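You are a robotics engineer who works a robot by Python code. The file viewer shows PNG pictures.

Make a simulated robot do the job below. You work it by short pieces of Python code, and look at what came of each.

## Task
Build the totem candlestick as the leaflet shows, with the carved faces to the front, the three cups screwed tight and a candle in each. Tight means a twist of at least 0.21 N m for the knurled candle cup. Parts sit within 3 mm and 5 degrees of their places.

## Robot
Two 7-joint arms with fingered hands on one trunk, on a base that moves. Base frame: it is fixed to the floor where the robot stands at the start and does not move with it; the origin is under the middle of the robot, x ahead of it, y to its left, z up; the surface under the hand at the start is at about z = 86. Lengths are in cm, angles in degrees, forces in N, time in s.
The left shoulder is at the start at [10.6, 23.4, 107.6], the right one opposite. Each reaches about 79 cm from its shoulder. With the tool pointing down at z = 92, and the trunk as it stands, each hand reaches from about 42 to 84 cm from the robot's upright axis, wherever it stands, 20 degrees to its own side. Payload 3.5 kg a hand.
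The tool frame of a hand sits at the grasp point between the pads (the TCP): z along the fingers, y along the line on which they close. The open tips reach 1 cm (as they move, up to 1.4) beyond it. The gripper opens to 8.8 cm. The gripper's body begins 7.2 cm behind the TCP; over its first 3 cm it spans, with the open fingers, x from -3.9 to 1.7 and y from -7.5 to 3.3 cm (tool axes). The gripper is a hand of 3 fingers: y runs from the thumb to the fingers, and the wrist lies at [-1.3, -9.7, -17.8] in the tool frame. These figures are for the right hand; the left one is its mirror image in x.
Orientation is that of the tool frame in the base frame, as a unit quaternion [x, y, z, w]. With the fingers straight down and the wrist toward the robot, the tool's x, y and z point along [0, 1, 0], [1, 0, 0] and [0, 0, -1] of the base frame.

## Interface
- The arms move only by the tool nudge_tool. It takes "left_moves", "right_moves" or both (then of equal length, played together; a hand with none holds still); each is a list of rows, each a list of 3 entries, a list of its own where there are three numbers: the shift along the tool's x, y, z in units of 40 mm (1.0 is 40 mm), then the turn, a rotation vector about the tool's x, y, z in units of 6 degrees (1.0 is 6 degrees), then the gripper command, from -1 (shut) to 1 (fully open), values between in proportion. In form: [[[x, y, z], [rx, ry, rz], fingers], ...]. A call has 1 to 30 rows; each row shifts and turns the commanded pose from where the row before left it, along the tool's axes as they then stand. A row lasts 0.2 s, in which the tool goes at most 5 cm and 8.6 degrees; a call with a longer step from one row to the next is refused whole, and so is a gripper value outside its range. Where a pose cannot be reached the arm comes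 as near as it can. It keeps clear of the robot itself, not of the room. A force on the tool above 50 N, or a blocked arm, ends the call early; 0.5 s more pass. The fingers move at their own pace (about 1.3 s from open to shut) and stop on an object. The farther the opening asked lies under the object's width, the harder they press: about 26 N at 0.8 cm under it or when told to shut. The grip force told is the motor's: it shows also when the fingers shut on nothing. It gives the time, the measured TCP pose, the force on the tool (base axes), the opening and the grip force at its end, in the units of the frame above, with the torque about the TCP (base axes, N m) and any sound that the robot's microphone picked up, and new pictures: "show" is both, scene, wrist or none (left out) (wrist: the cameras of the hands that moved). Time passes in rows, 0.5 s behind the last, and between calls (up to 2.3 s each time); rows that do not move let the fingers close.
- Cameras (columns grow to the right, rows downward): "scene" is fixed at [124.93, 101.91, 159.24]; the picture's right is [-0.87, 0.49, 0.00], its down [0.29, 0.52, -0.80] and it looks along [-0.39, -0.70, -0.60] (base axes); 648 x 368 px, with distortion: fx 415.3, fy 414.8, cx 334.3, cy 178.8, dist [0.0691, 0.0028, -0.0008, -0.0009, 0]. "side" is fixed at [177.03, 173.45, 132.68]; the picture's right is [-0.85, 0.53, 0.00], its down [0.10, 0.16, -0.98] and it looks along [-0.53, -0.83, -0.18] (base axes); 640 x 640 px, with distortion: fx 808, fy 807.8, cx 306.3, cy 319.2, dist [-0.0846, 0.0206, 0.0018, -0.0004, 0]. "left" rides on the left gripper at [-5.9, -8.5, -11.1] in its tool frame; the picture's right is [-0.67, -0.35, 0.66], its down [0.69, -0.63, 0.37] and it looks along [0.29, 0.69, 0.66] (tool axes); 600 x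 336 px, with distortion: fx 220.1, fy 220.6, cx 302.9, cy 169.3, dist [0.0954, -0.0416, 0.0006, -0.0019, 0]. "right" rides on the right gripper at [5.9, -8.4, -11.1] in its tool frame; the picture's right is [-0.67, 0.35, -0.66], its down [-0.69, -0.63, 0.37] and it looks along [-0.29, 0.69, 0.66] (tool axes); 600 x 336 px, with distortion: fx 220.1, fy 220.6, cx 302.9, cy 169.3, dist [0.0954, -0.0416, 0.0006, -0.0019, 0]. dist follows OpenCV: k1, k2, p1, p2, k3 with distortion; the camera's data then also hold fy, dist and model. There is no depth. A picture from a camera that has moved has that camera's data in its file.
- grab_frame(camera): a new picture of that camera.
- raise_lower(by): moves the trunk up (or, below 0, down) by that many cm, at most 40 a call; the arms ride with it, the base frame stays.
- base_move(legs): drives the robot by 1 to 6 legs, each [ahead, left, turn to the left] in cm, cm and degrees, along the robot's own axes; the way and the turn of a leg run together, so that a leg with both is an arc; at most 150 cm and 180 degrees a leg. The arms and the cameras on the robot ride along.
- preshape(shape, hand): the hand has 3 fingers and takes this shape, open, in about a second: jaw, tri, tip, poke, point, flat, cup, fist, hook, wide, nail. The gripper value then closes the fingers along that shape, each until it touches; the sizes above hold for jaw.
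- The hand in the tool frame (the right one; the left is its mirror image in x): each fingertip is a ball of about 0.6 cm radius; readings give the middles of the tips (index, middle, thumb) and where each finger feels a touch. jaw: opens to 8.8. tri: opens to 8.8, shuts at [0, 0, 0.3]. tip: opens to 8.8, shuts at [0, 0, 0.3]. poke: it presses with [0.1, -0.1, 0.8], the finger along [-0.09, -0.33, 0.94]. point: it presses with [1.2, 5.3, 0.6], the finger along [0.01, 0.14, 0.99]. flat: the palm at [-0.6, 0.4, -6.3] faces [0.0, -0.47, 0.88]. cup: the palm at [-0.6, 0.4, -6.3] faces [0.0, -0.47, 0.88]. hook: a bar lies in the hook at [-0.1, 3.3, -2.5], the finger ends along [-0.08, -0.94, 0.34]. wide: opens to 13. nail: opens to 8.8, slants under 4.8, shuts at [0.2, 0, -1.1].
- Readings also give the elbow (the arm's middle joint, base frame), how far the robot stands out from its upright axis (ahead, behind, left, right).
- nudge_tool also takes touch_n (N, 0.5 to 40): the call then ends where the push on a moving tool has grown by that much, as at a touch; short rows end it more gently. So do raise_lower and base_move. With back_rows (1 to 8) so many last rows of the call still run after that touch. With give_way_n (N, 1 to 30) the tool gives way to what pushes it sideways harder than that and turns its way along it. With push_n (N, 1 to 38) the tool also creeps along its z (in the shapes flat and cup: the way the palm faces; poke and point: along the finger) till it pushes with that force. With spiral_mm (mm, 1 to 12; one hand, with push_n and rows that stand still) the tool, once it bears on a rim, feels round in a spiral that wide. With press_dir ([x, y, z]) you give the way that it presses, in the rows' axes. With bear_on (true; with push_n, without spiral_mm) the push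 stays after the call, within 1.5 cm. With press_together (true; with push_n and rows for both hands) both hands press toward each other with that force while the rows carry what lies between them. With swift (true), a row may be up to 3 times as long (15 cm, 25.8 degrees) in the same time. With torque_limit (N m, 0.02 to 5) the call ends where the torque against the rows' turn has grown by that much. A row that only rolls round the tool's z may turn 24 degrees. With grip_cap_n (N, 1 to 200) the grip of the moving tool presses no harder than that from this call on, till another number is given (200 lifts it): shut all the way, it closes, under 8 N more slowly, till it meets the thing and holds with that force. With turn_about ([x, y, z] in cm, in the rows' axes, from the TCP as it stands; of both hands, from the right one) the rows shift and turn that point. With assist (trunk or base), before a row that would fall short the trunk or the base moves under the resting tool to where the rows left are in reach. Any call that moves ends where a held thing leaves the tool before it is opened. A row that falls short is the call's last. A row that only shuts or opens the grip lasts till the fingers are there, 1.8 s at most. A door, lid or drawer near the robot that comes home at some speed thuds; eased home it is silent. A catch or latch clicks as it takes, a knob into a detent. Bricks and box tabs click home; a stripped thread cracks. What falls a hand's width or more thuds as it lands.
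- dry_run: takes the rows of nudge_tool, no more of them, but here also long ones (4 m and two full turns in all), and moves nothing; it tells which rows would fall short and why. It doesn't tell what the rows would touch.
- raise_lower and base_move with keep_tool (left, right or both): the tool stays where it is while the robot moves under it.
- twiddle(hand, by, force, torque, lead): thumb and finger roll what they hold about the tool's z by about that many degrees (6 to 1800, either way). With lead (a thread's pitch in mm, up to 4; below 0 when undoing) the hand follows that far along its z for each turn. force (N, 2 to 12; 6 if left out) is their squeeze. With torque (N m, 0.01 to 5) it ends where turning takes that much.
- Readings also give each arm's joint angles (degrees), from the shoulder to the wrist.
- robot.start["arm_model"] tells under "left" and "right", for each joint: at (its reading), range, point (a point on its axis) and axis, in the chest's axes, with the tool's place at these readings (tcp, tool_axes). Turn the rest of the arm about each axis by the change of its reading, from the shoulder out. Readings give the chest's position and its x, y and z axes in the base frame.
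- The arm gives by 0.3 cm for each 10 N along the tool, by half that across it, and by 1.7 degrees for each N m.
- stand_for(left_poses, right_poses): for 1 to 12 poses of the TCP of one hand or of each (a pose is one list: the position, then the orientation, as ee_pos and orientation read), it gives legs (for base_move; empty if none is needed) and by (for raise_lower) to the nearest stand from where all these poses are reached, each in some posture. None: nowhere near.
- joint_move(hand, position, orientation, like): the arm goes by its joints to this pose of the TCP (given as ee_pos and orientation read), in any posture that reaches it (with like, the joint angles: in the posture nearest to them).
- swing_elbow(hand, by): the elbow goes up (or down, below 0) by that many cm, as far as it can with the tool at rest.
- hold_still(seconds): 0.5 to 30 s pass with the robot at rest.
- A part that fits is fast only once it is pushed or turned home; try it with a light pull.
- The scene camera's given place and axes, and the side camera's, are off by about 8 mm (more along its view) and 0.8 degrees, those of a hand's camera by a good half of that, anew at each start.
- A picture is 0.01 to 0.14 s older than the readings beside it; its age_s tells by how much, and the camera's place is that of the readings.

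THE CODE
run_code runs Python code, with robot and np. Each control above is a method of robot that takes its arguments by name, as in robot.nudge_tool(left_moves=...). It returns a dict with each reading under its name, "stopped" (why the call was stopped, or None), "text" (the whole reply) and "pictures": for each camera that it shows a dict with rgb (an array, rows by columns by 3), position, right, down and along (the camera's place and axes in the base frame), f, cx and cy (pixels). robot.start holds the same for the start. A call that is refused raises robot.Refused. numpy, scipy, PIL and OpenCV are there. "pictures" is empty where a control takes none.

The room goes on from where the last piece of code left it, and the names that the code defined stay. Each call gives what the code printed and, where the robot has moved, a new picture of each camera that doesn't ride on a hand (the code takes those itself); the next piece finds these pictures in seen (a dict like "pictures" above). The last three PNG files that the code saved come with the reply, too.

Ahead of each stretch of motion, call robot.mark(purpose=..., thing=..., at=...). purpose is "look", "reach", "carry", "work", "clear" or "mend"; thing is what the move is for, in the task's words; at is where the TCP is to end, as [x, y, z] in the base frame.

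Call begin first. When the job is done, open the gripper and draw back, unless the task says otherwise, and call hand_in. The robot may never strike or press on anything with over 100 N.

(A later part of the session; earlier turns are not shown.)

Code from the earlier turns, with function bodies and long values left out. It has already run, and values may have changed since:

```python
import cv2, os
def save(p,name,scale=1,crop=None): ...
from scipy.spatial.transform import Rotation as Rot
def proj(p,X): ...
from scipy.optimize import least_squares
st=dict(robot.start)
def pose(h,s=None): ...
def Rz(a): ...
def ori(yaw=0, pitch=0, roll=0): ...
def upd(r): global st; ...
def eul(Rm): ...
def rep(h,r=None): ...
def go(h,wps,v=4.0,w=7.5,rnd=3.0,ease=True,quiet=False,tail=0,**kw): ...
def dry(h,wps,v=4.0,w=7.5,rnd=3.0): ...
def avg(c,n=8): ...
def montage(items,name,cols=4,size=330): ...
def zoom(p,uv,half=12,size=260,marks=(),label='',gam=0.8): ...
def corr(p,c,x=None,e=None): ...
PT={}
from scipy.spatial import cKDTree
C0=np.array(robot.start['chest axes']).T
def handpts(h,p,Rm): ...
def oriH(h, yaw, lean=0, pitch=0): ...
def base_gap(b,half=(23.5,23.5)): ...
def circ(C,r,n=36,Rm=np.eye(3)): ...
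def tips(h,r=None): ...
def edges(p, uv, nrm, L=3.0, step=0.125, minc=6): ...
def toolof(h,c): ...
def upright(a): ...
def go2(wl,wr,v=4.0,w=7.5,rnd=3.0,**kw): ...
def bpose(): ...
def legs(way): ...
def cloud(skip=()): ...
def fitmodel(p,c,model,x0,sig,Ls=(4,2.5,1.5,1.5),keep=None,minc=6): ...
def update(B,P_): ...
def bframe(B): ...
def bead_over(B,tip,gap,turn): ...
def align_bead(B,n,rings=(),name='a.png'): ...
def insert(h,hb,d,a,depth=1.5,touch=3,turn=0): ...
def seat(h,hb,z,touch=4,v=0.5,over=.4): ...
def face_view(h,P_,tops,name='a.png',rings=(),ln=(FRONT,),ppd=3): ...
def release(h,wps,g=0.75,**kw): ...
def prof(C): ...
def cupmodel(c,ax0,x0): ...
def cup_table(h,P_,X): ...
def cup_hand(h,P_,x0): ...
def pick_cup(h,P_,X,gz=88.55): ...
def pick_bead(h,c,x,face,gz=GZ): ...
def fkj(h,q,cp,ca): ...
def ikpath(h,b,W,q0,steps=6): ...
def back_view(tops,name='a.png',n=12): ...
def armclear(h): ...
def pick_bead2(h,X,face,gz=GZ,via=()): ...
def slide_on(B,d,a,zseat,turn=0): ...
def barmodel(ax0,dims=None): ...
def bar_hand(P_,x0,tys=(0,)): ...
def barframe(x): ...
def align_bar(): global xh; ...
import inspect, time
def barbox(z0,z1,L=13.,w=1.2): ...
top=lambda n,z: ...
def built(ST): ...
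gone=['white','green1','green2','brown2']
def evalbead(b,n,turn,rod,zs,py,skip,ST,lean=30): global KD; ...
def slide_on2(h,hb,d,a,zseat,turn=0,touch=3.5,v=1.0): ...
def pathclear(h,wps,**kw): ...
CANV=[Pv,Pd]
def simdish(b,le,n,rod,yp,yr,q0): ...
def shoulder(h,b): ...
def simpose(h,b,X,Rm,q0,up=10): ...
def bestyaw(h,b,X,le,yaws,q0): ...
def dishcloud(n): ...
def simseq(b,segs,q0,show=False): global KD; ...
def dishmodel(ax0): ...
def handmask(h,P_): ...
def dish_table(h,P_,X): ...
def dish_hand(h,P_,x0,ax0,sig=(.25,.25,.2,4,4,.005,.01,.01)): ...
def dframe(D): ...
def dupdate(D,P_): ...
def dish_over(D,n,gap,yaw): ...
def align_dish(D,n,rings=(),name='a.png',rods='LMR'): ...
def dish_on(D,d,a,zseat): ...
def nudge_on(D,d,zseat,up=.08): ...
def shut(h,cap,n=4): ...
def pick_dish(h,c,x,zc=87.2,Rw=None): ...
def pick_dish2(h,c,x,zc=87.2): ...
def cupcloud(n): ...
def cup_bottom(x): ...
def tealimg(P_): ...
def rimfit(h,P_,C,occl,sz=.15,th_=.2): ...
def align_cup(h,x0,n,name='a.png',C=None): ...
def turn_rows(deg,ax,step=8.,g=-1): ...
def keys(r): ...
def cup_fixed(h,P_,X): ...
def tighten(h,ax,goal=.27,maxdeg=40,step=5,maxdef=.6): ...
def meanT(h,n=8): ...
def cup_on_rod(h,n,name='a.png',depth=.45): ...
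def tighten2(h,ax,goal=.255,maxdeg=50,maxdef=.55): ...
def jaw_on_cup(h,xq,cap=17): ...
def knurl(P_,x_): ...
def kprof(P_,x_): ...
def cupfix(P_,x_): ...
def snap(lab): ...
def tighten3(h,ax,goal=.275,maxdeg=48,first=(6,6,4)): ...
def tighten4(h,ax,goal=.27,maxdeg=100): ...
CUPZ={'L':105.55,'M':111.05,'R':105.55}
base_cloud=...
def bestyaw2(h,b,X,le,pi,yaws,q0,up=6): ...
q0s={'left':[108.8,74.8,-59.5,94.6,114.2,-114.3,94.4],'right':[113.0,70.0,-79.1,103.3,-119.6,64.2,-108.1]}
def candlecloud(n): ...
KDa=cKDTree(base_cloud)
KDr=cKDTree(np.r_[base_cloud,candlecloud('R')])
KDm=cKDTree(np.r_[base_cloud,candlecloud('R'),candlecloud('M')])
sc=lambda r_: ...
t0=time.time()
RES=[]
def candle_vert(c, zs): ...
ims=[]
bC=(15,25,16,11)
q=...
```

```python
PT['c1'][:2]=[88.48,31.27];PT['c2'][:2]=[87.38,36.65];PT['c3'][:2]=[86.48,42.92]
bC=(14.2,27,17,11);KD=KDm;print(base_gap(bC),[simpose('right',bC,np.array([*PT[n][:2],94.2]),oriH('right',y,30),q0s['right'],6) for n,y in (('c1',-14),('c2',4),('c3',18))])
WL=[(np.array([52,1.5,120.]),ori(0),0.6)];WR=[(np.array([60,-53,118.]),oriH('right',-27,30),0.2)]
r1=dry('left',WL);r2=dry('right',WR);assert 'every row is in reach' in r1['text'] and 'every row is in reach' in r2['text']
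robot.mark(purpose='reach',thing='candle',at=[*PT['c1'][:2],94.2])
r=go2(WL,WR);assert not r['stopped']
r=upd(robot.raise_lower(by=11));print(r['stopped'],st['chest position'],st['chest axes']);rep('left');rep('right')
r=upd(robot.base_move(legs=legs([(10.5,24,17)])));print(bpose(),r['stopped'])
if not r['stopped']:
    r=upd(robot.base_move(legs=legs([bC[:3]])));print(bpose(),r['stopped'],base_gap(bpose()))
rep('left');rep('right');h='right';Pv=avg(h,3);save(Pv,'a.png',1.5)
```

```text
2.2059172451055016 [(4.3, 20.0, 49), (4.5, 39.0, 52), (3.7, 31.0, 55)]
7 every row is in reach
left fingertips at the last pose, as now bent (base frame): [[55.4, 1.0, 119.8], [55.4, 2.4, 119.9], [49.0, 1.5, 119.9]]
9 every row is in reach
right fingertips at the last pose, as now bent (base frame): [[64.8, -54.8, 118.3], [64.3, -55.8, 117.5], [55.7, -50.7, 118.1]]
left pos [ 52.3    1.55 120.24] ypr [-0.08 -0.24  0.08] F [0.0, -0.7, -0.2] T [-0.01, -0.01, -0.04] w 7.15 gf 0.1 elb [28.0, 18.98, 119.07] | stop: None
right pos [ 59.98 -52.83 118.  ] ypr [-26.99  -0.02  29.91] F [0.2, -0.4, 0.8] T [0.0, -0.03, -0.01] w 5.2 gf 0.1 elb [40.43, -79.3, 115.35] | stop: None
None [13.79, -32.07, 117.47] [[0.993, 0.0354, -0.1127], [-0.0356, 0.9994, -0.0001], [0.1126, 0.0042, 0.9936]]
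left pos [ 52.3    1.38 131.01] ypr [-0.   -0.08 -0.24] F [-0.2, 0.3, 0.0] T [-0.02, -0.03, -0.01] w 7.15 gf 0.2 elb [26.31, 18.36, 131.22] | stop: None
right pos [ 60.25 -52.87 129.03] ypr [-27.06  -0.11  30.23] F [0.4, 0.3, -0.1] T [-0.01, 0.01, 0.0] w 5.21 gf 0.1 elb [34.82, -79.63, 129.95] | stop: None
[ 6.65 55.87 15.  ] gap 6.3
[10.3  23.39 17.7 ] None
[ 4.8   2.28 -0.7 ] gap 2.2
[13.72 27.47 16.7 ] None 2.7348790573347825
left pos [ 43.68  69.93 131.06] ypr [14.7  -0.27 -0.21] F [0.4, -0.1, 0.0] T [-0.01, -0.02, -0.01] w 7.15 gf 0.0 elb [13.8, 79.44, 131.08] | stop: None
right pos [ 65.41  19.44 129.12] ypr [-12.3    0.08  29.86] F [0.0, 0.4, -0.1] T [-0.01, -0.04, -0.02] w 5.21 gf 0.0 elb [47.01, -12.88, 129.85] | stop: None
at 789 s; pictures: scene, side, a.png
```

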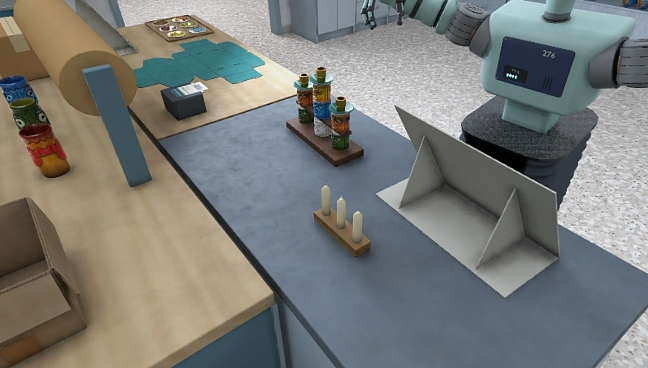

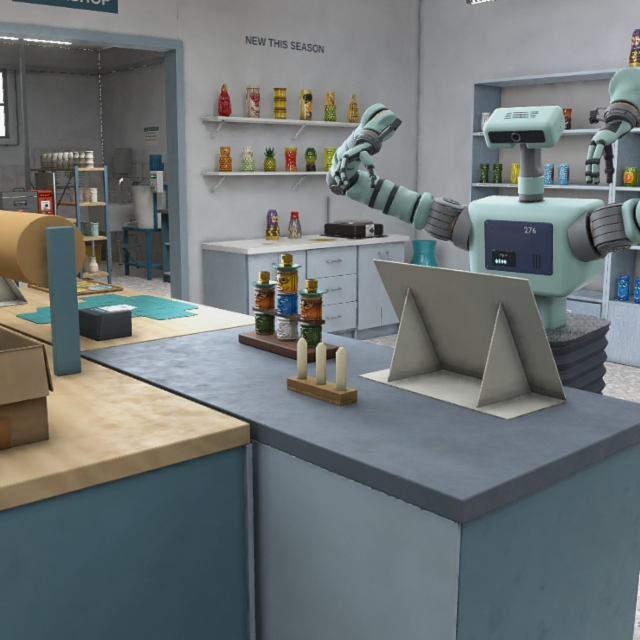

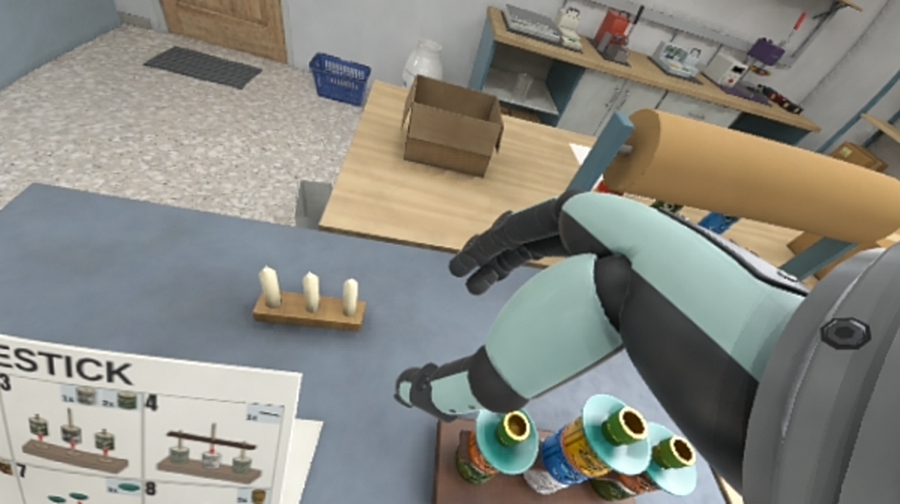

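```python
print(st['chest position'],st['chest axes'],st['trunk travel left (down, up)'],C0)
cp1=Rz(-bpose()[2])@(np.array(st['chest position'])-[*bpose()[:2],0]);pit1=np.degrees(np.arcsin(-np.array(st['chest axes'])[0,2]));print(cp1,pit1)
def chest(b):
    f=b[3]/11.;Rb=Rz(b[2]);cp=np.array([4.7,0,106.55])*(1-f)+cp1*f+[.4,-.1,-.15];pit=14.3*(1-f)+pit1*f
    return np.array([b[0],b[1],0])+Rb@cp,Rot.from_euler('ZY',[b[2],pit],degrees=True).as_matrix().T
bb=(*bpose(),11);cp,ca=chest(bb);pf,_,pts,_=fkj('right',st['right_joint angles'],cp,ca);print(pf,pose('right')[0],pts[3],shoulder('right',bb))
qn=st['right_joint angles']
for dz in (11,7,4):
  for b3 in (tuple(bpose()),(12.3,29,22),(11,30,26)):
    b=(*b3,dz);KD=KDm
    print(np.array(b),round(base_gap(b),1),'c3',bestyaw2('right',b,[*PT['c3'][:2],94.3],30,0,range(-4,33,4),qn),'c2',bestyaw2('right',b,[*PT['c2'][:2],94.3],30,0,range(-16,25,4),qn),'c1',bestyaw2('right',b,[*PT['c1'][:2],94.3],30,0,range(-30,21,5),qn))
```

```text
[15.06, 27.86, 117.49] [[0.9507, 0.2877, -0.1154], [-0.2898, 0.9571, -0.0015], [0.1101, 0.0348, 0.9933]] [-25.2, 20.3] [[ 0.97  0.    0.25]
 [-0.    1.    0.  ]
 [-0.25 -0.    0.97]]
[  1.4   -0.01 117.49] 6.626696966198309
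[ 65.26  19.14 129.05] [ 65.41  19.44 129.12] [ 47.65 -12.92 129.78] [ 27.25   7.27 119.99]
[13.72 27.47 16.7  11.  ] 2.7 c3 ((-0.0, 31.0, 57), 4) c2 ((4.3, 33.0, 56), 4) c1 ((4.0, 12.0, 53), -20)
[12.3 29.  22.  11. ] 2.2 c3 ((1.7, 14.0, 57), 16) c2 ((4.2, 28.0, 54), 0) c1 ((4.1, 13.0, 52), -20)
[11 30 26 11] 2.2 c3 ((2.1, 4.0, 57), 20) c2 ((4.3, 37.0, 54), 4) c1 ((4.2, 14.0, 51), -20)
[13.72 27.47 16.7   7.  ] 2.7 c3 ((2.9, 8.0, 57), 20) c2 ((3.2, 18.0, 52), -8) c1 ((3.2, 10.0, 51), -25)
[12.3 29.  22.   7. ] 2.2 c3 ((3.3, 11.0, 56), 20) c2 ((3.2, 19.0, 51), -8) c1 ((3.3, 10.0, 50), -25)
[11 30 26  7] 2.2 c3 ((3.3, 11.0, 55), 20) c2 ((3.2, 25.0, 51), -4) c1 ((3.5, 11.0, 49), -25)
[13.72 27.47 16.7   4.  ] 2.7 c3 ((3.5, 12.0, 56), 20) c2 ((2.5, 16.0, 51), -12) c1 ((2.7, 8.0, 50), -30)
[12.3 29.  22.   4. ] 2.2 c3 ((2.9, 13.0, 55), 20) c2 ((2.5, 16.0, 49), -12) c1 ((2.8, 9.0, 48), -30)
[11 30 26  4] 2.2 c3 ((3.1, 13.0, 54), 20) c2 ((2.6, 18.0, 49), -12) c1 ((2.8, 10.0, 48), -30)
at 789 s; pictures: none, as the robot has not moved
```

```python
h='right';KD=cKDTree(np.r_[base_cloud,cloud(gone+['c1'])]);b=(*bpose(),11)
X=np.array([*PT['c1'][:2],94.3]);Rw=oriH(h,-16,30);GPc=np.array([-.15,0,.3]);tg=X-Rw@GPc
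W=[(np.array([84,27,119.]),Rw,0.2),(tg+[0,0,12],Rw,0.2),(tg+[0,0,5.5],Rw,0.2)]
pathclear(h,W+[(tg,Rw,0.2)],rnd=[8,4,1]);rr=dry(h,W+[(tg,Rw,0.2)],rnd=[8,4,1]);assert 'every row is in reach' in rr['text']
o=ikpath(h,b,[w[:2] for w in W]+[(tg,Rw)],st['right_joint angles'])
for o_ in o: print(*o_)
assert min(o_[1] for o_ in o)>2.8
r=go(h,W,rnd=[8,4],v=3.5);armclear(h)
Pv=avg(h,4);c=corr(Pv,h);save(Pv,'b.png',1.5)
montage([zoom(Pv,proj(c,[*PT['c1'][:2],93.])[0],70,640,[proj(c,np.array([[*PT['c1'][:2],z] for z in range(88,99)])),proj(c,np.array([[*PT['c2'][:2],z] for z in range(88,99)]))],gam=1)],'a.png',1,640)
```

```text
hand clearance [(20.3, 6), (19.1, 6), (17.6, 5), (16.0, 5), (15.0, 5), (14.2, 5), (13.3, 2), (11.2, 1), (9.3, 0), (6.9, 0), (5.1, 0), (4.7, 0), (5.1, 0)]
13 every row is in reach
right fingertips at the last pose, as now bent (base frame): [[91.3, 30.8, 94.8], [91.0, 29.6, 94.1], [84.9, 32.1, 94.6]]
0.0 14.5 [ 56.  -2. 124.] [  93.   59.  -57.   81. -140.   88. -120.]
0.0 8.1 [ 58.   3. 118.] [  85.   47.  -61.   69. -144.   72. -112.]
0.0 5.0 [ 58.   3. 116.] [  81.   46.  -66.   68. -145.   63. -105.]
0.0 4.0 [ 57.   3. 114.] [  78.   44.  -71.   65. -146.   56.  -99.]
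right pos [ 88.16  31.04 100.12] ypr [-16.01   0.04  30.3 ] F [-0.7, 0.3, 0.0] T [0.02, 0.04, 0.0] w 5.21 gf 0.0 elb [56.66, 2.24, 114.49] | stop: None
arm clearance 4.9 at [ 74.65  22.5  114.87] to [ 67.7   28.57 112.41]
at 792 s; pictures: scene, side, b.png, a.png
```

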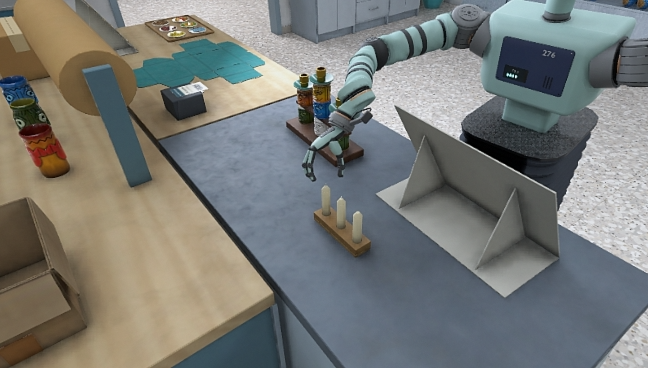

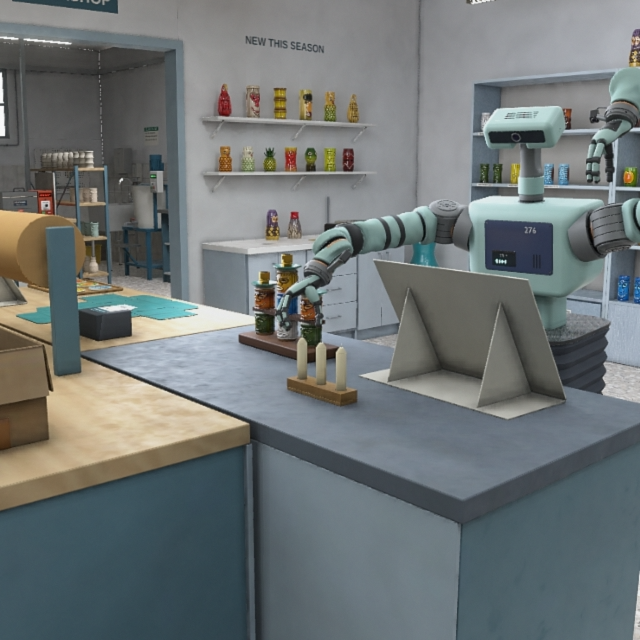

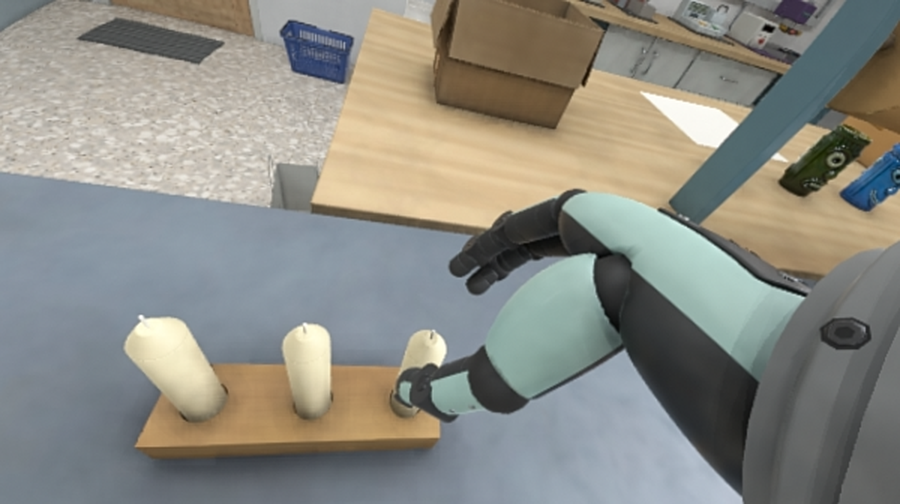

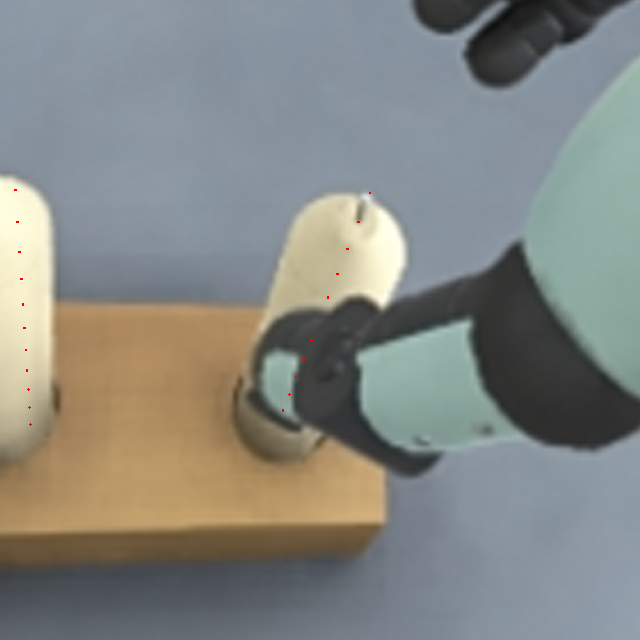

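```python
CR=1.03
def waximg(P_):
    a=np.asarray(P_['rgb'],np.float32);q=dict(P_);t=np.clip((a[...,1]*1.0+ (a[...,0]-a[...,2])*1.2-np.clip(a[...,0]-a[...,1]-12,0,None)*4-120)*2,0,200);q['rgb']=np.repeat(t[...,None],3,2);return q
for n in ('c2','c3'):
    x,e,q=fitmodel(Pv,c,candle_vert(c,np.linspace(89.5,95.5,16)),[*PT[n][:2],0,0,CR],[.1,.5,.01,.02,.03],Ls=(7,4,2,1.5),minc=15);print(n,x,round(q,2),len(e))
    if len(e)>20: PT[n][:2]=x[:2]
x,e,q=fitmodel(Pv,c,candle_vert(c,np.linspace(94.3,95.6,8)),[*PT['c1'][:2],0,0,CR],[.03,.3,.001,.001,.01],Ls=(3,2,1.5),minc=15);print('c1',x,q,len(e))
def pick_candle(h,c,X,cap=8):
    pt,Rt=toolof(h,c);p,Rm=pose(h);dp=X-(pt+Rt@GPc);print(dp);assert np.hypot(*dp[:2])<.9
    r=go(h,[(p+dp+[0,0,min(4.5,-dp[2]-.5)],Rm,0.1),(p+dp,Rm,0.0)],v=1.4,rnd=1,touch_n=4);armclear(h);assert not r['stopped']
    Pa_=avg(h,3);ca=corr(Pa_,h)
    r=shut(h,cap,n=2);tips(h,r);Pb=avg(h,4);cb=corr(Pb,h)
    pts=np.array([[X[0],X[1],z] for z in range(88,99)])
    montage([zoom(P_,proj(c_,X-[0,0,1.5])[0],55,640,[proj(c_,pts)],gam=1) for P_,c_ in ((Pa_,ca),(Pb,cb))],'a.png',2,640)
    return r,Pb
r,Pb=pick_candle(h,c,np.array([x[0],x[1],94.3]))
```

```text
c2 [87.36 37.26 -0.01 -0.01  1.04] 0.11 30
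c3 [86.45 43.17 -0.   -0.01  1.04] 0.05 32
c1 [88.46 31.33 -0.   -0.    1.05] 0.35545817170264504 8
[ 0.45  0.23 -5.59]
right pos [88.53 31.21 94.73] ypr [-15.88   0.17  30.24] F [-0.1, 0.3, -0.3] T [0.01, 0.02, -0.01] w 4.42 gf 0.2 elb [56.19, 3.3, 111.43] | stop: None
arm clearance 3.3 at [ 64.51  11.82 110.37] to [ 69.5    7.83 105.5 ]
right pos [88.53 31.2  94.76] ypr [-15.88   0.17  30.24] F [-0.5, -0.3, 1.2] T [0.0, -0.02, 0.03] w 1.42 gf 8.0 elb [56.19, 3.3, 111.43] | stop: None
tips tool [[0.5, 1.23, 0.25], [-0.93, 1.25, 0.39], [0.02, -1.56, 0.33]] base [[89.87, 31.4, 94.8], [89.57, 30.27, 93.96], [87.08, 31.8, 94.48]]
touch tool [[0.39, 0.77, 0.25], [-0.73, 0.75, 0.41], [0.1, -1.12, 0.22]] base [[89.4, 31.43, 94.74], [89.14, 30.59, 94.04], [87.51, 31.7, 94.62]]
at 797 s; pictures: scene, side, a.png
```

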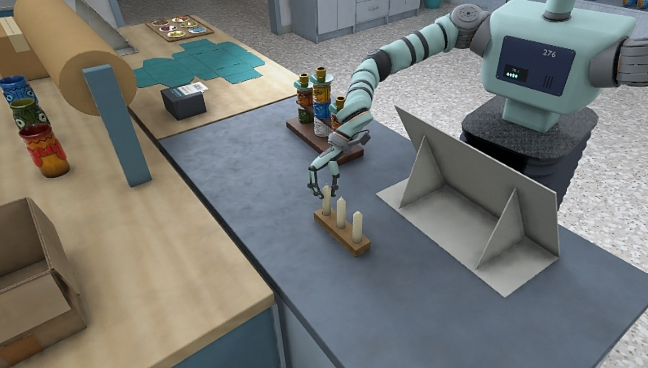

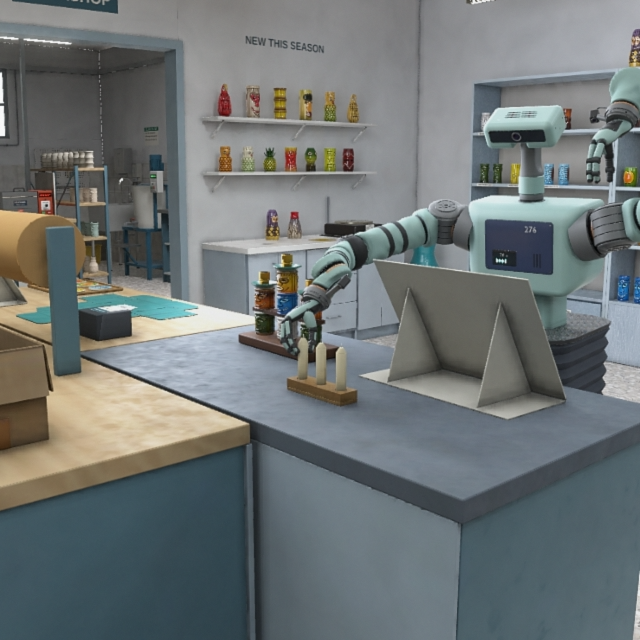

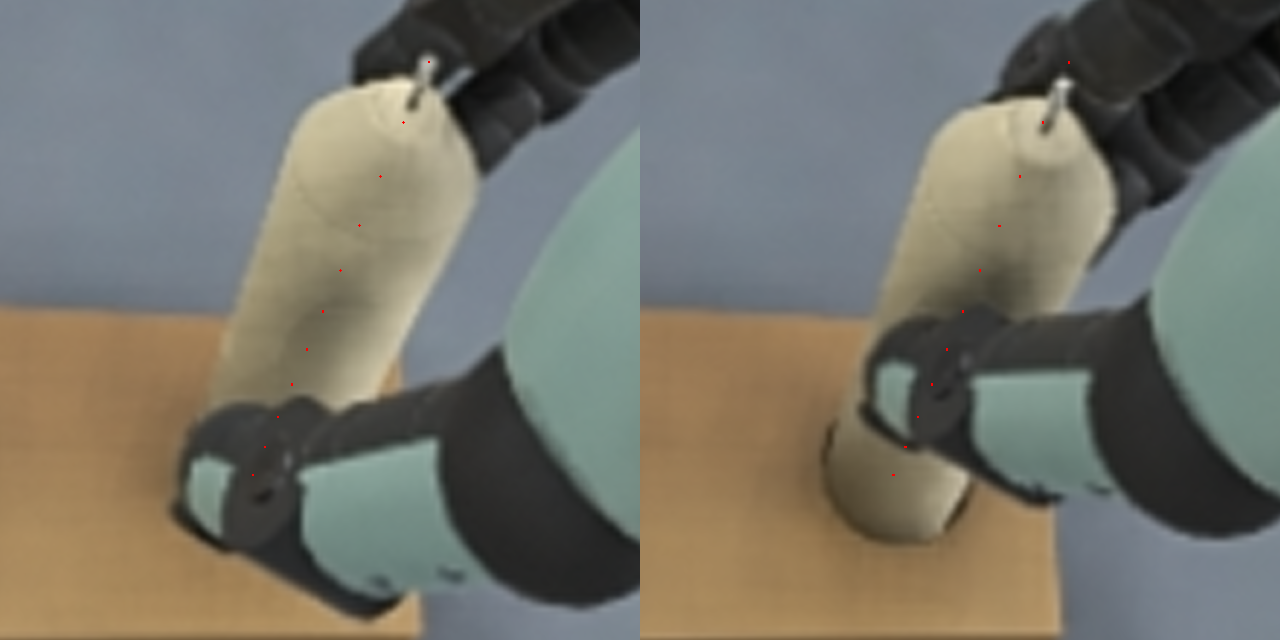

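```python
G=np.array(r['right_touch']);Gc=np.array([(G[0,0]+G[1,0])/4+G[2,0]/2,G[2,1]+CR-.03,.3]);print(Gc)
robot.mark(purpose='carry',thing='candle',at=[*PT['tR'][:2],111.5])
p,Rm=pose(h);r=go(h,[(p+[0.05,0,3],Rm),(p+[0.05,0,10],Rm)],v=1.6,rnd=0,touch_n=5);tips(h,r)
Pc=avg(h,4);c=corr(Pc,h);D3=corr(avg('side',12),'side');S3=corr(avg('scene',12),'scene');pt,Rt=toolof(h,c);Gw=pt+Rt@Gc;print(Gw)
pts=np.array([Gw+[0,0,z] for z in range(-9,5)])
montage([zoom(Pc,proj(c,Gw-[0,0,1.5])[0],55,460,[proj(c,pts)],gam=1),zoom(D3,proj(D3,Gw-[0,0,3])[0],36,460,[proj(D3,pts)],gam=1),zoom(S3,proj(S3,Gw-[0,0,3])[0],30,460,[proj(S3,pts)],gam=1)],'a.png',3,460)
```

```text
[-0.03 -0.12  0.3 ]
right pos [ 88.4   31.27 104.55] ypr [-15.88   0.17  30.24] F [0.2, 0.1, -1.0] T [0.03, 0.0, 0.0] w 1.35 gf 8.3 elb [56.9, 2.87, 116.92] | stop: None
tips tool [[0.47, 1.14, 0.44], [-0.96, 1.1, 0.39], [-0.02, -1.67, 0.14]] base [[89.67, 31.56, 104.41], [89.29, 30.36, 103.73], [86.81, 31.78, 104.41]]
touch tool [[0.39, 0.81, 0.33], [-0.75, 0.8, 0.57], [0.01, -1.23, 0.21]] base [[89.32, 31.53, 104.46], [89.07, 30.7, 103.68], [87.25, 31.72, 104.37]]
[ 88.45  31.52 104.35]
at 801 s; pictures: scene, side, a.png
```

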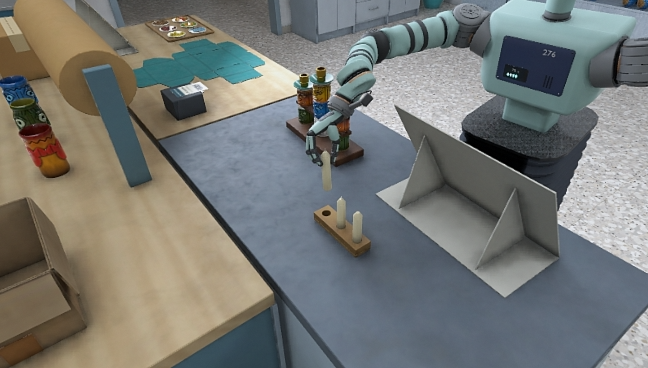

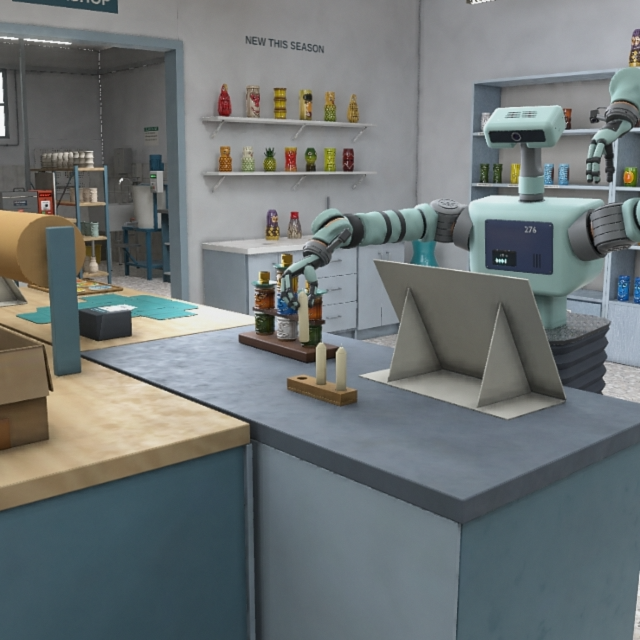

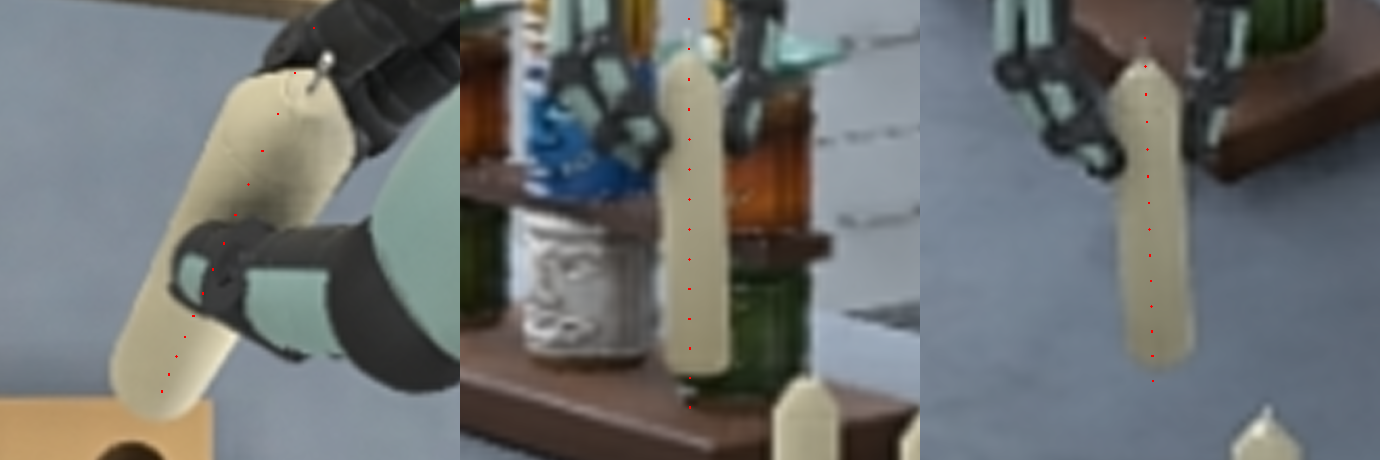

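```python
def chan(P_,k=4,off=20):
    a=np.asarray(P_['rgb'],np.float32);q=dict(P_);t=np.clip((a[...,0]*.5+a[...,1]*.5-a[...,2]+off)*k,0,255);q['rgb']=np.repeat(t[...,None],3,2);return q
def cand_pts(c,B_,a_,ss,arc=True):
    P=[];T=[]
    for s in ss:
        C=B_+a_*s;d=c['position']-C;d=d-a_*(d@a_);L_=np.linalg.norm(d);d/=L_;t=np.cross(a_,d);k=CR/L_
        P+=[C+CR*(d*k+sg*t*np.sqrt(1-k*k)) for sg in (1,-1)];T+=[a_,a_]
    if arc:
        d=c['position']-B_;d=d-a_*(d@a_);d/=np.linalg.norm(d);t=np.cross(a_,d)
        for th in np.radians(np.linspace(-55,55,9)): P.append(B_+(CR-.04)*(d*np.cos(th)+t*np.sin(th)));T.append(-d*np.sin(th)+t*np.cos(th))
    return np.array(P),np.array(T)
THUMB=np.array([[283,226],[290,217],[305,214],[330,216],[420,190],[420,290],[325,262],[300,256],[283,240]],np.int32)
def candle_fit(views,B0,a0,Gw=None,LG=7.75,sigB=(.4,.4,.2),Ls=(4,2.5,1.5,1.5),arc=True):
    # views: (picture, camera, heights, weight, is_hand)
    x=np.r_[B0,a0[:2]/a0[2]];x0=x.copy();un=lambda y:(y[:3],np.r_[y[3:5],1]/np.linalg.norm(np.r_[y[3:5],1]))
    for L_ in Ls:
        E=[]
        for P_,c,ss,w,hand in views:
            P,T=cand_pts(c,*un(x),ss,arc);uv=proj(c,P);t=proj(c,P+.01*T)-uv;t/=np.linalg.norm(t,axis=1)[:,None];n=np.stack([t[:,1],-t[:,0]],1)
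            off,ok=edges(P_,uv,n,L_ if hand else min(L_,2.2),minc=10)
            if hand: ok&=np.array([cv2.pointPolygonTest(THUMB,(float(a),float(b_)),True)<-2.5 for a,b_ in uv])
            E.append((uv+off[:,None]*n,n,ok))
        def raws(y): return [((proj(c,cand_pts(c,*un(y),ss,arc)[0])-e)*n).sum(1)[ok] for (P_,c,ss,w,hand),(e,n,ok) in zip(views,E)]
        def f(y):
            out=[]
            for r_,v_ in zip(raws(y),views): r_=r_/v_[3];out.append(np.sign(r_)*np.sqrt(np.log1p(r_**2)))
            out.append((y-x0)/np.r_[sigB,.08,.08])
            if Gw is not None: B_,a_=un(y);out.append((B_+a_*LG-Gw)/[.1,.1,.2])
            return np.concatenate(out)
        x=least_squares(f,x).x
    rs=raws(x);print('fit',[(len(r_),round(float(np.median(np.abs(r_))),2)) for r_ in rs if len(r_)])
    return *un(x),[e[ok][np.abs(r_)<.7] for (e,n,ok),r_ in zip(E,rs)]
B0=Gw+[0,.3,-7.75];a0=(Gw-B0)/np.linalg.norm(Gw-B0)
vs=[(chan(Pc),c,np.linspace(.4,8.8,22),.4,True),(chan(D3),D3,np.linspace(.4,6,10),.3,False),(chan(S3),S3,np.linspace(.6,6,10),.3,False)]
for sel in ([0],[0,2],[0,1,2]):
    Bc,ac,es=candle_fit([vs[i] for i in sel],B0,a0,Gw);print(sel,Bc-Gw,ac)
montage([zoom(Pc,proj(c,Gw-[0,0,1.5])[0],55,460,[es[0],proj(c,Bc+ac*11.4)],gam=1),zoom(chan(D3),proj(D3,Gw-[0,0,3])[0],36,460,[es[1]],gam=1),zoom(chan(S3),proj(S3,Gw-[0,0,3])[0],30,460,[es[2]],gam=1)],'a.png',3,460)
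```

```text
fit [(37, 0.13)]
[0] [-0.04  0.3  -7.62] [-0.   -0.05  1.  ]
fit [(38, 0.1), (29, 0.09)]
[0, 2] [-0.09  0.31 -7.49] [ 0.   -0.05  1.  ]
fit [(38, 0.12), (29, 0.2), (29, 0.16)]
[0, 1, 2] [-0.09  0.32 -7.63] [ 0.   -0.06  1.  ]
at 801 s; pictures: a.png
```

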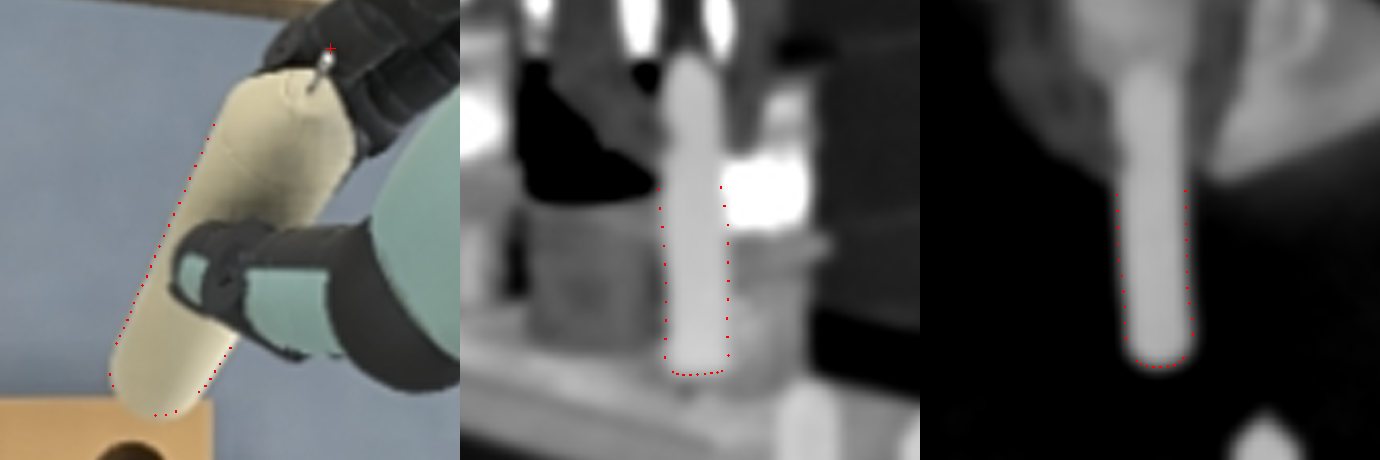

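```python
Cn=dict(B=Rt.T@(Bc-pt),a=Rt.T@ac,G=Gc,LG=7.65)
def candle_over(Cn,n,gap,yaw):
    R1=oriH('right',yaw,28);Rn=upright(R1@Cn['a'])@R1;return top(n,CUPZ[n]+gap)-Rn@Cn['B'],Rn
def cupring(P_,c,X0,keep=None,sig=(.25,.25,.12)):
    return fitmodel(P_,c,cupmodel(c,np.eye(3),X0),[*X0,0,0],[*sig,.01,.01],Ls=(3,2,1.5),keep=keep)
def align_candle(Cn,n,name='a.png',arc=True):
    h='right';P_=avg(h,5);c=corr(P_,h);pt,Rt=toolof(h,c);D3=corr(avg('side',14),'side');S3=corr(avg('scene',14),'scene')
    B0=pt+Rt@Cn['B'];a0=Rt@Cn['a'];Gw=pt+Rt@Cn['G'];X0=top(n,CUPZ[n]);s0=max(.4,CUPZ[n]-B0[2]+.5)
    Bh,ah,es=candle_fit([(chan(P_),c,np.linspace(max(s0,1.6),8.8,22),.4,True)],B0,a0,Gw,Cn['LG'],sigB=(.4,.4,.05),arc=False)
    occ=np.r_[circ(Bh,1.15),circ(Bh+9*ah,1.15)]
    _,xr,e1,q1=rimfit(h,P_,top(n,CUPZ[n]-2.9),np.r_[occ,circ(X0,1.5)],th_=.15)
    print('hand: dish-map',xr[:3]-top(n,CUPZ[n]-2.9),round(q1,2),len(e1),'| bottom-dish',(Bh-xr[:3]-[0,0,2.9]),'axis',ah)
    out=[]
    for c_ in (D3,S3):
        Bf,af,ef=candle_fit([(chan(c_),c_,np.linspace(s0+.2,6,12),.3,False)],Bh-(xr[:3]-top(n,CUPZ[n]-2.9)),ah,None,sigB=(.4,.4,.05),arc=False)
        r_=np.cross(Bf-c_['position'],[0,0,1.]);r_/=np.linalg.norm(r_);print('  fixed: bottom-cup along',r_[:2],round((Bf-X0)@r_,2),'tilt',round(af@r_,3),'(hand says',round((Bh-xr[:3])@r_,2),round(ah@r_,3),')');out.append(ef[0])
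    def sil(c_):
        r_=np.cross(X0-c_['position'],[0,0,1.]);r_/=np.linalg.norm(r_);return proj(c_,np.array([X0+[0,0,z]+r_*s*1.39 for s in (1,-1) for z in (0,-.7,-1.4,-2.1)]))
    Xh=xr[:3]+[0,0,2.9]
    montage([zoom(P_,proj(c,Xh+[0,0,1])[0],48,460,[es[0],e1,proj(c,circ(Xh,1.39,36)),proj(c,circ(Bh,CR,18))],gam=.85),zoom(D3,proj(D3,X0+[0,0,2])[0],20,460,[out[0],sil(D3)]),zoom(S3,proj(S3,X0+[0,0,2])[0],18,460,[out[1],sil(S3)])],name,3,460)
    Cn['B']=Rt.T@(Bh-pt);Cn['a']=Rt.T@ah
    return Xh-Bh,ah,P_
p,Rm=pose(h);tp,Rn=candle_over(Cn,'R',.8,-45);print(tp,eul(Rn))
W=[(np.array([86.5,24,116.]),oriH(h,-20,29)),(np.array([81.5,-3,117.]),oriH(h,-38,28)),(tp+[2,0,2.5],Rn),(tp+[0,0,1.5],Rn),(tp,Rn)]
KD=KDa;pathclear(h,W,v=3.2,rnd=[7,7,2,1]);rr=dry(h,W,v=3.2,rnd=[7,7,2,1]);assert 'every row is in reach' in rr['text']
o=ikpath(h,b,W,st['right_joint angles'])
for o_ in o: print(*o_)
assert min(o_[1] for o_ in o)>5
r=go(h,W,v=3.2,rnd=[7,7,2,1],tail=1);tips(h,r)
d,a,Pa=align_candle(Cn,'R')
```

```text
[ 72.68 -13.25 114.27] [-44.99   1.15  27.09]
hand clearance [(7.7, 0), (9.8, 0), (11.7, 1), (13.7, 1), (15.7, 1), (17.3, 5), (17.5, 2), (15.5, 2), (13.8, 2), (12.4, 2), (11.4, 2), (10.9, 2), (10.4, 5), (10.0, 5), (10.0, 5), (10.5, 5), (11.5, 5), (11.6, 5), (10.6, 5)]
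19 every row is in reach
right fingertips at the last pose, as now bent (base frame): [[74.1, -13.6, 114.3], [73.1, -14.4, 113.7], [71.7, -12.0, 114.2]]
0.0 13.5 [ 56.  -3. 124.] [  92.   61.  -61.   78. -139.   83. -117.]
0.0 16.4 [ 43. -18. 126.] [  77.   99.  -56.   94. -127.   78. -117.]
0.0 19.7 [ 33. -20. 130.] [  70.  120.  -60.  103. -114.   65. -114.]
0.0 19.7 [ 31. -21. 131.] [  70.  124.  -63.  108. -113.   62. -110.]
0.0 18.5 [ 31. -21. 130.] [  70.  124.  -65.  109. -114.   59. -108.]
right pos [ 72.85 -13.17 114.29] ypr [-45.12   0.96  27.13] F [-0.2, -0.5, -0.3] T [0.01, -0.01, 0.01] w 1.37 gf 8.2 elb [31.24, -20.38, 130.96] | stop: None
tips tool [[0.4, 1.13, 0.3], [-0.86, 0.99, 0.26], [0.04, -1.61, 0.27]] base [[74.0, -13.62, 114.22], [73.1, -14.34, 113.68], [71.83, -11.92, 114.04]]
touch tool [[0.3, 0.82, 0.33], [-0.66, 0.7, 0.44], [0.0, -1.2, 0.16]] base [[73.73, -13.46, 114.15], [73.08, -13.95, 113.61], [72.06, -12.27, 114.13]]
fit [(27, 0.04)]
hand: dish-map [-0.22  0.07  0.02] 0.12 62 | bottom-dish [0.41 0.35 0.71] axis [-0.   -0.06  1.  ]
fit [(24, 0.24)]
  fixed: bottom-cup along [-0.87  0.49] -0.21 tilt 0.019 (hand says -0.19 -0.028 )
fit [(24, 0.06)]
  fixed: bottom-cup along [-0.91  0.41] -0.32 tilt 0.035 (hand says -0.24 -0.023 )
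at 806 s; pictures: scene, side, a.png
```

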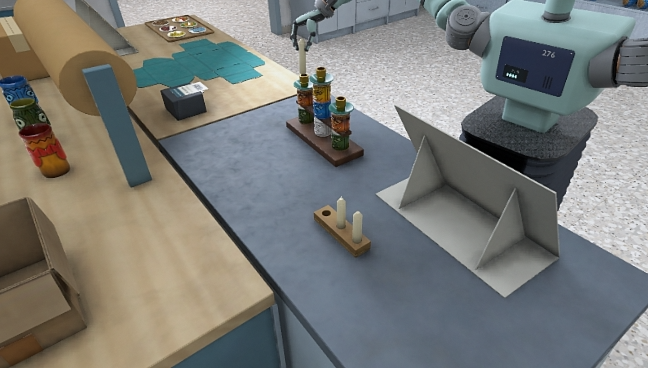

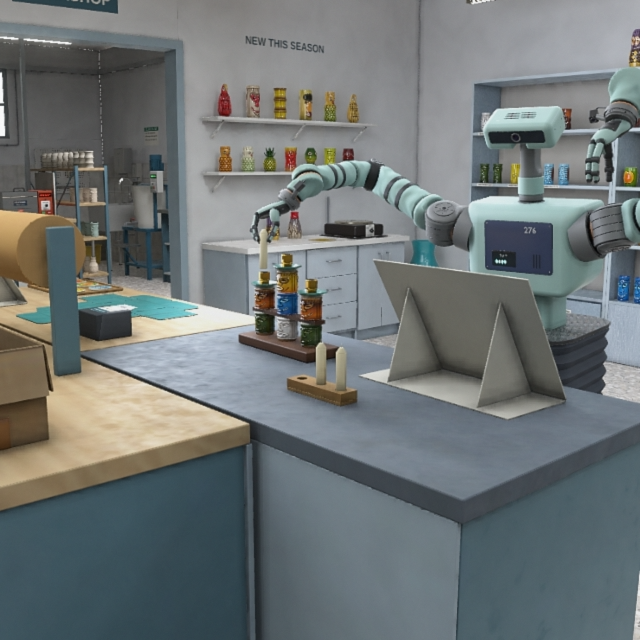

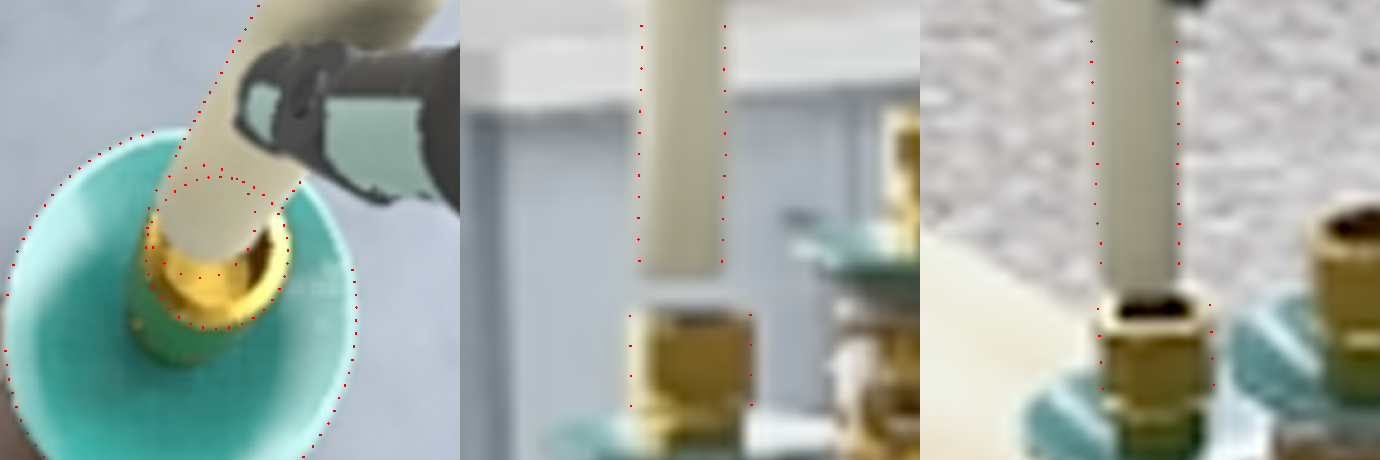

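```python
print(Cn)
print(pose('right'))
```

```text
{'B': array([-3.31, -0.63,  7.19]), 'a': array([ 0.41,  0.06, -0.91]), 'G': array([-0.03, -0.12,  0.3 ]), 'LG': 7.65}
(array([ 72.85, -13.17, 114.29]), array([[ 0.63,  0.71,  0.33],
       [ 0.63, -0.71,  0.31],
       [ 0.46,  0.02, -0.89]]))
at 806 s; pictures: none, as the robot has not moved
```

```python
d,a,P_=align_candle(Cn,'R')
print(d,a)
S=avg('scene',4);D=avg('side',4)
save(np.asarray(P_['rgb']),'b.png') if False else None
from PIL import Image
Image.fromarray(np.clip(np.asarray(P_['rgb']),0,255).astype(np.uint8)).resize((1200,672),Image.LANCZOS).save('b.png')
Image.fromarray(np.clip(np.asarray(S['rgb']),0,255).astype(np.uint8)).resize((1296,736),Image.LANCZOS).save('c.png')
```

```text
fit [(28, 0.08)]
hand: dish-map [-0.22  0.07  0.02] 0.12 63 | bottom-dish [0.4  0.37 0.71] axis [-0.   -0.07  1.  ]
fit [(24, 0.26)]
  fixed: bottom-cup along [-0.87  0.49] -0.2 tilt 0.013 (hand says -0.17 -0.034 )
fit [(24, 0.05)]
  fixed: bottom-cup along [-0.91  0.41] -0.34 tilt 0.038 (hand says -0.21 -0.028 )
[-0.4  -0.37 -0.71] [-0.   -0.07  1.  ]
at 806 s; pictures: a.png, b.png, c.png
```

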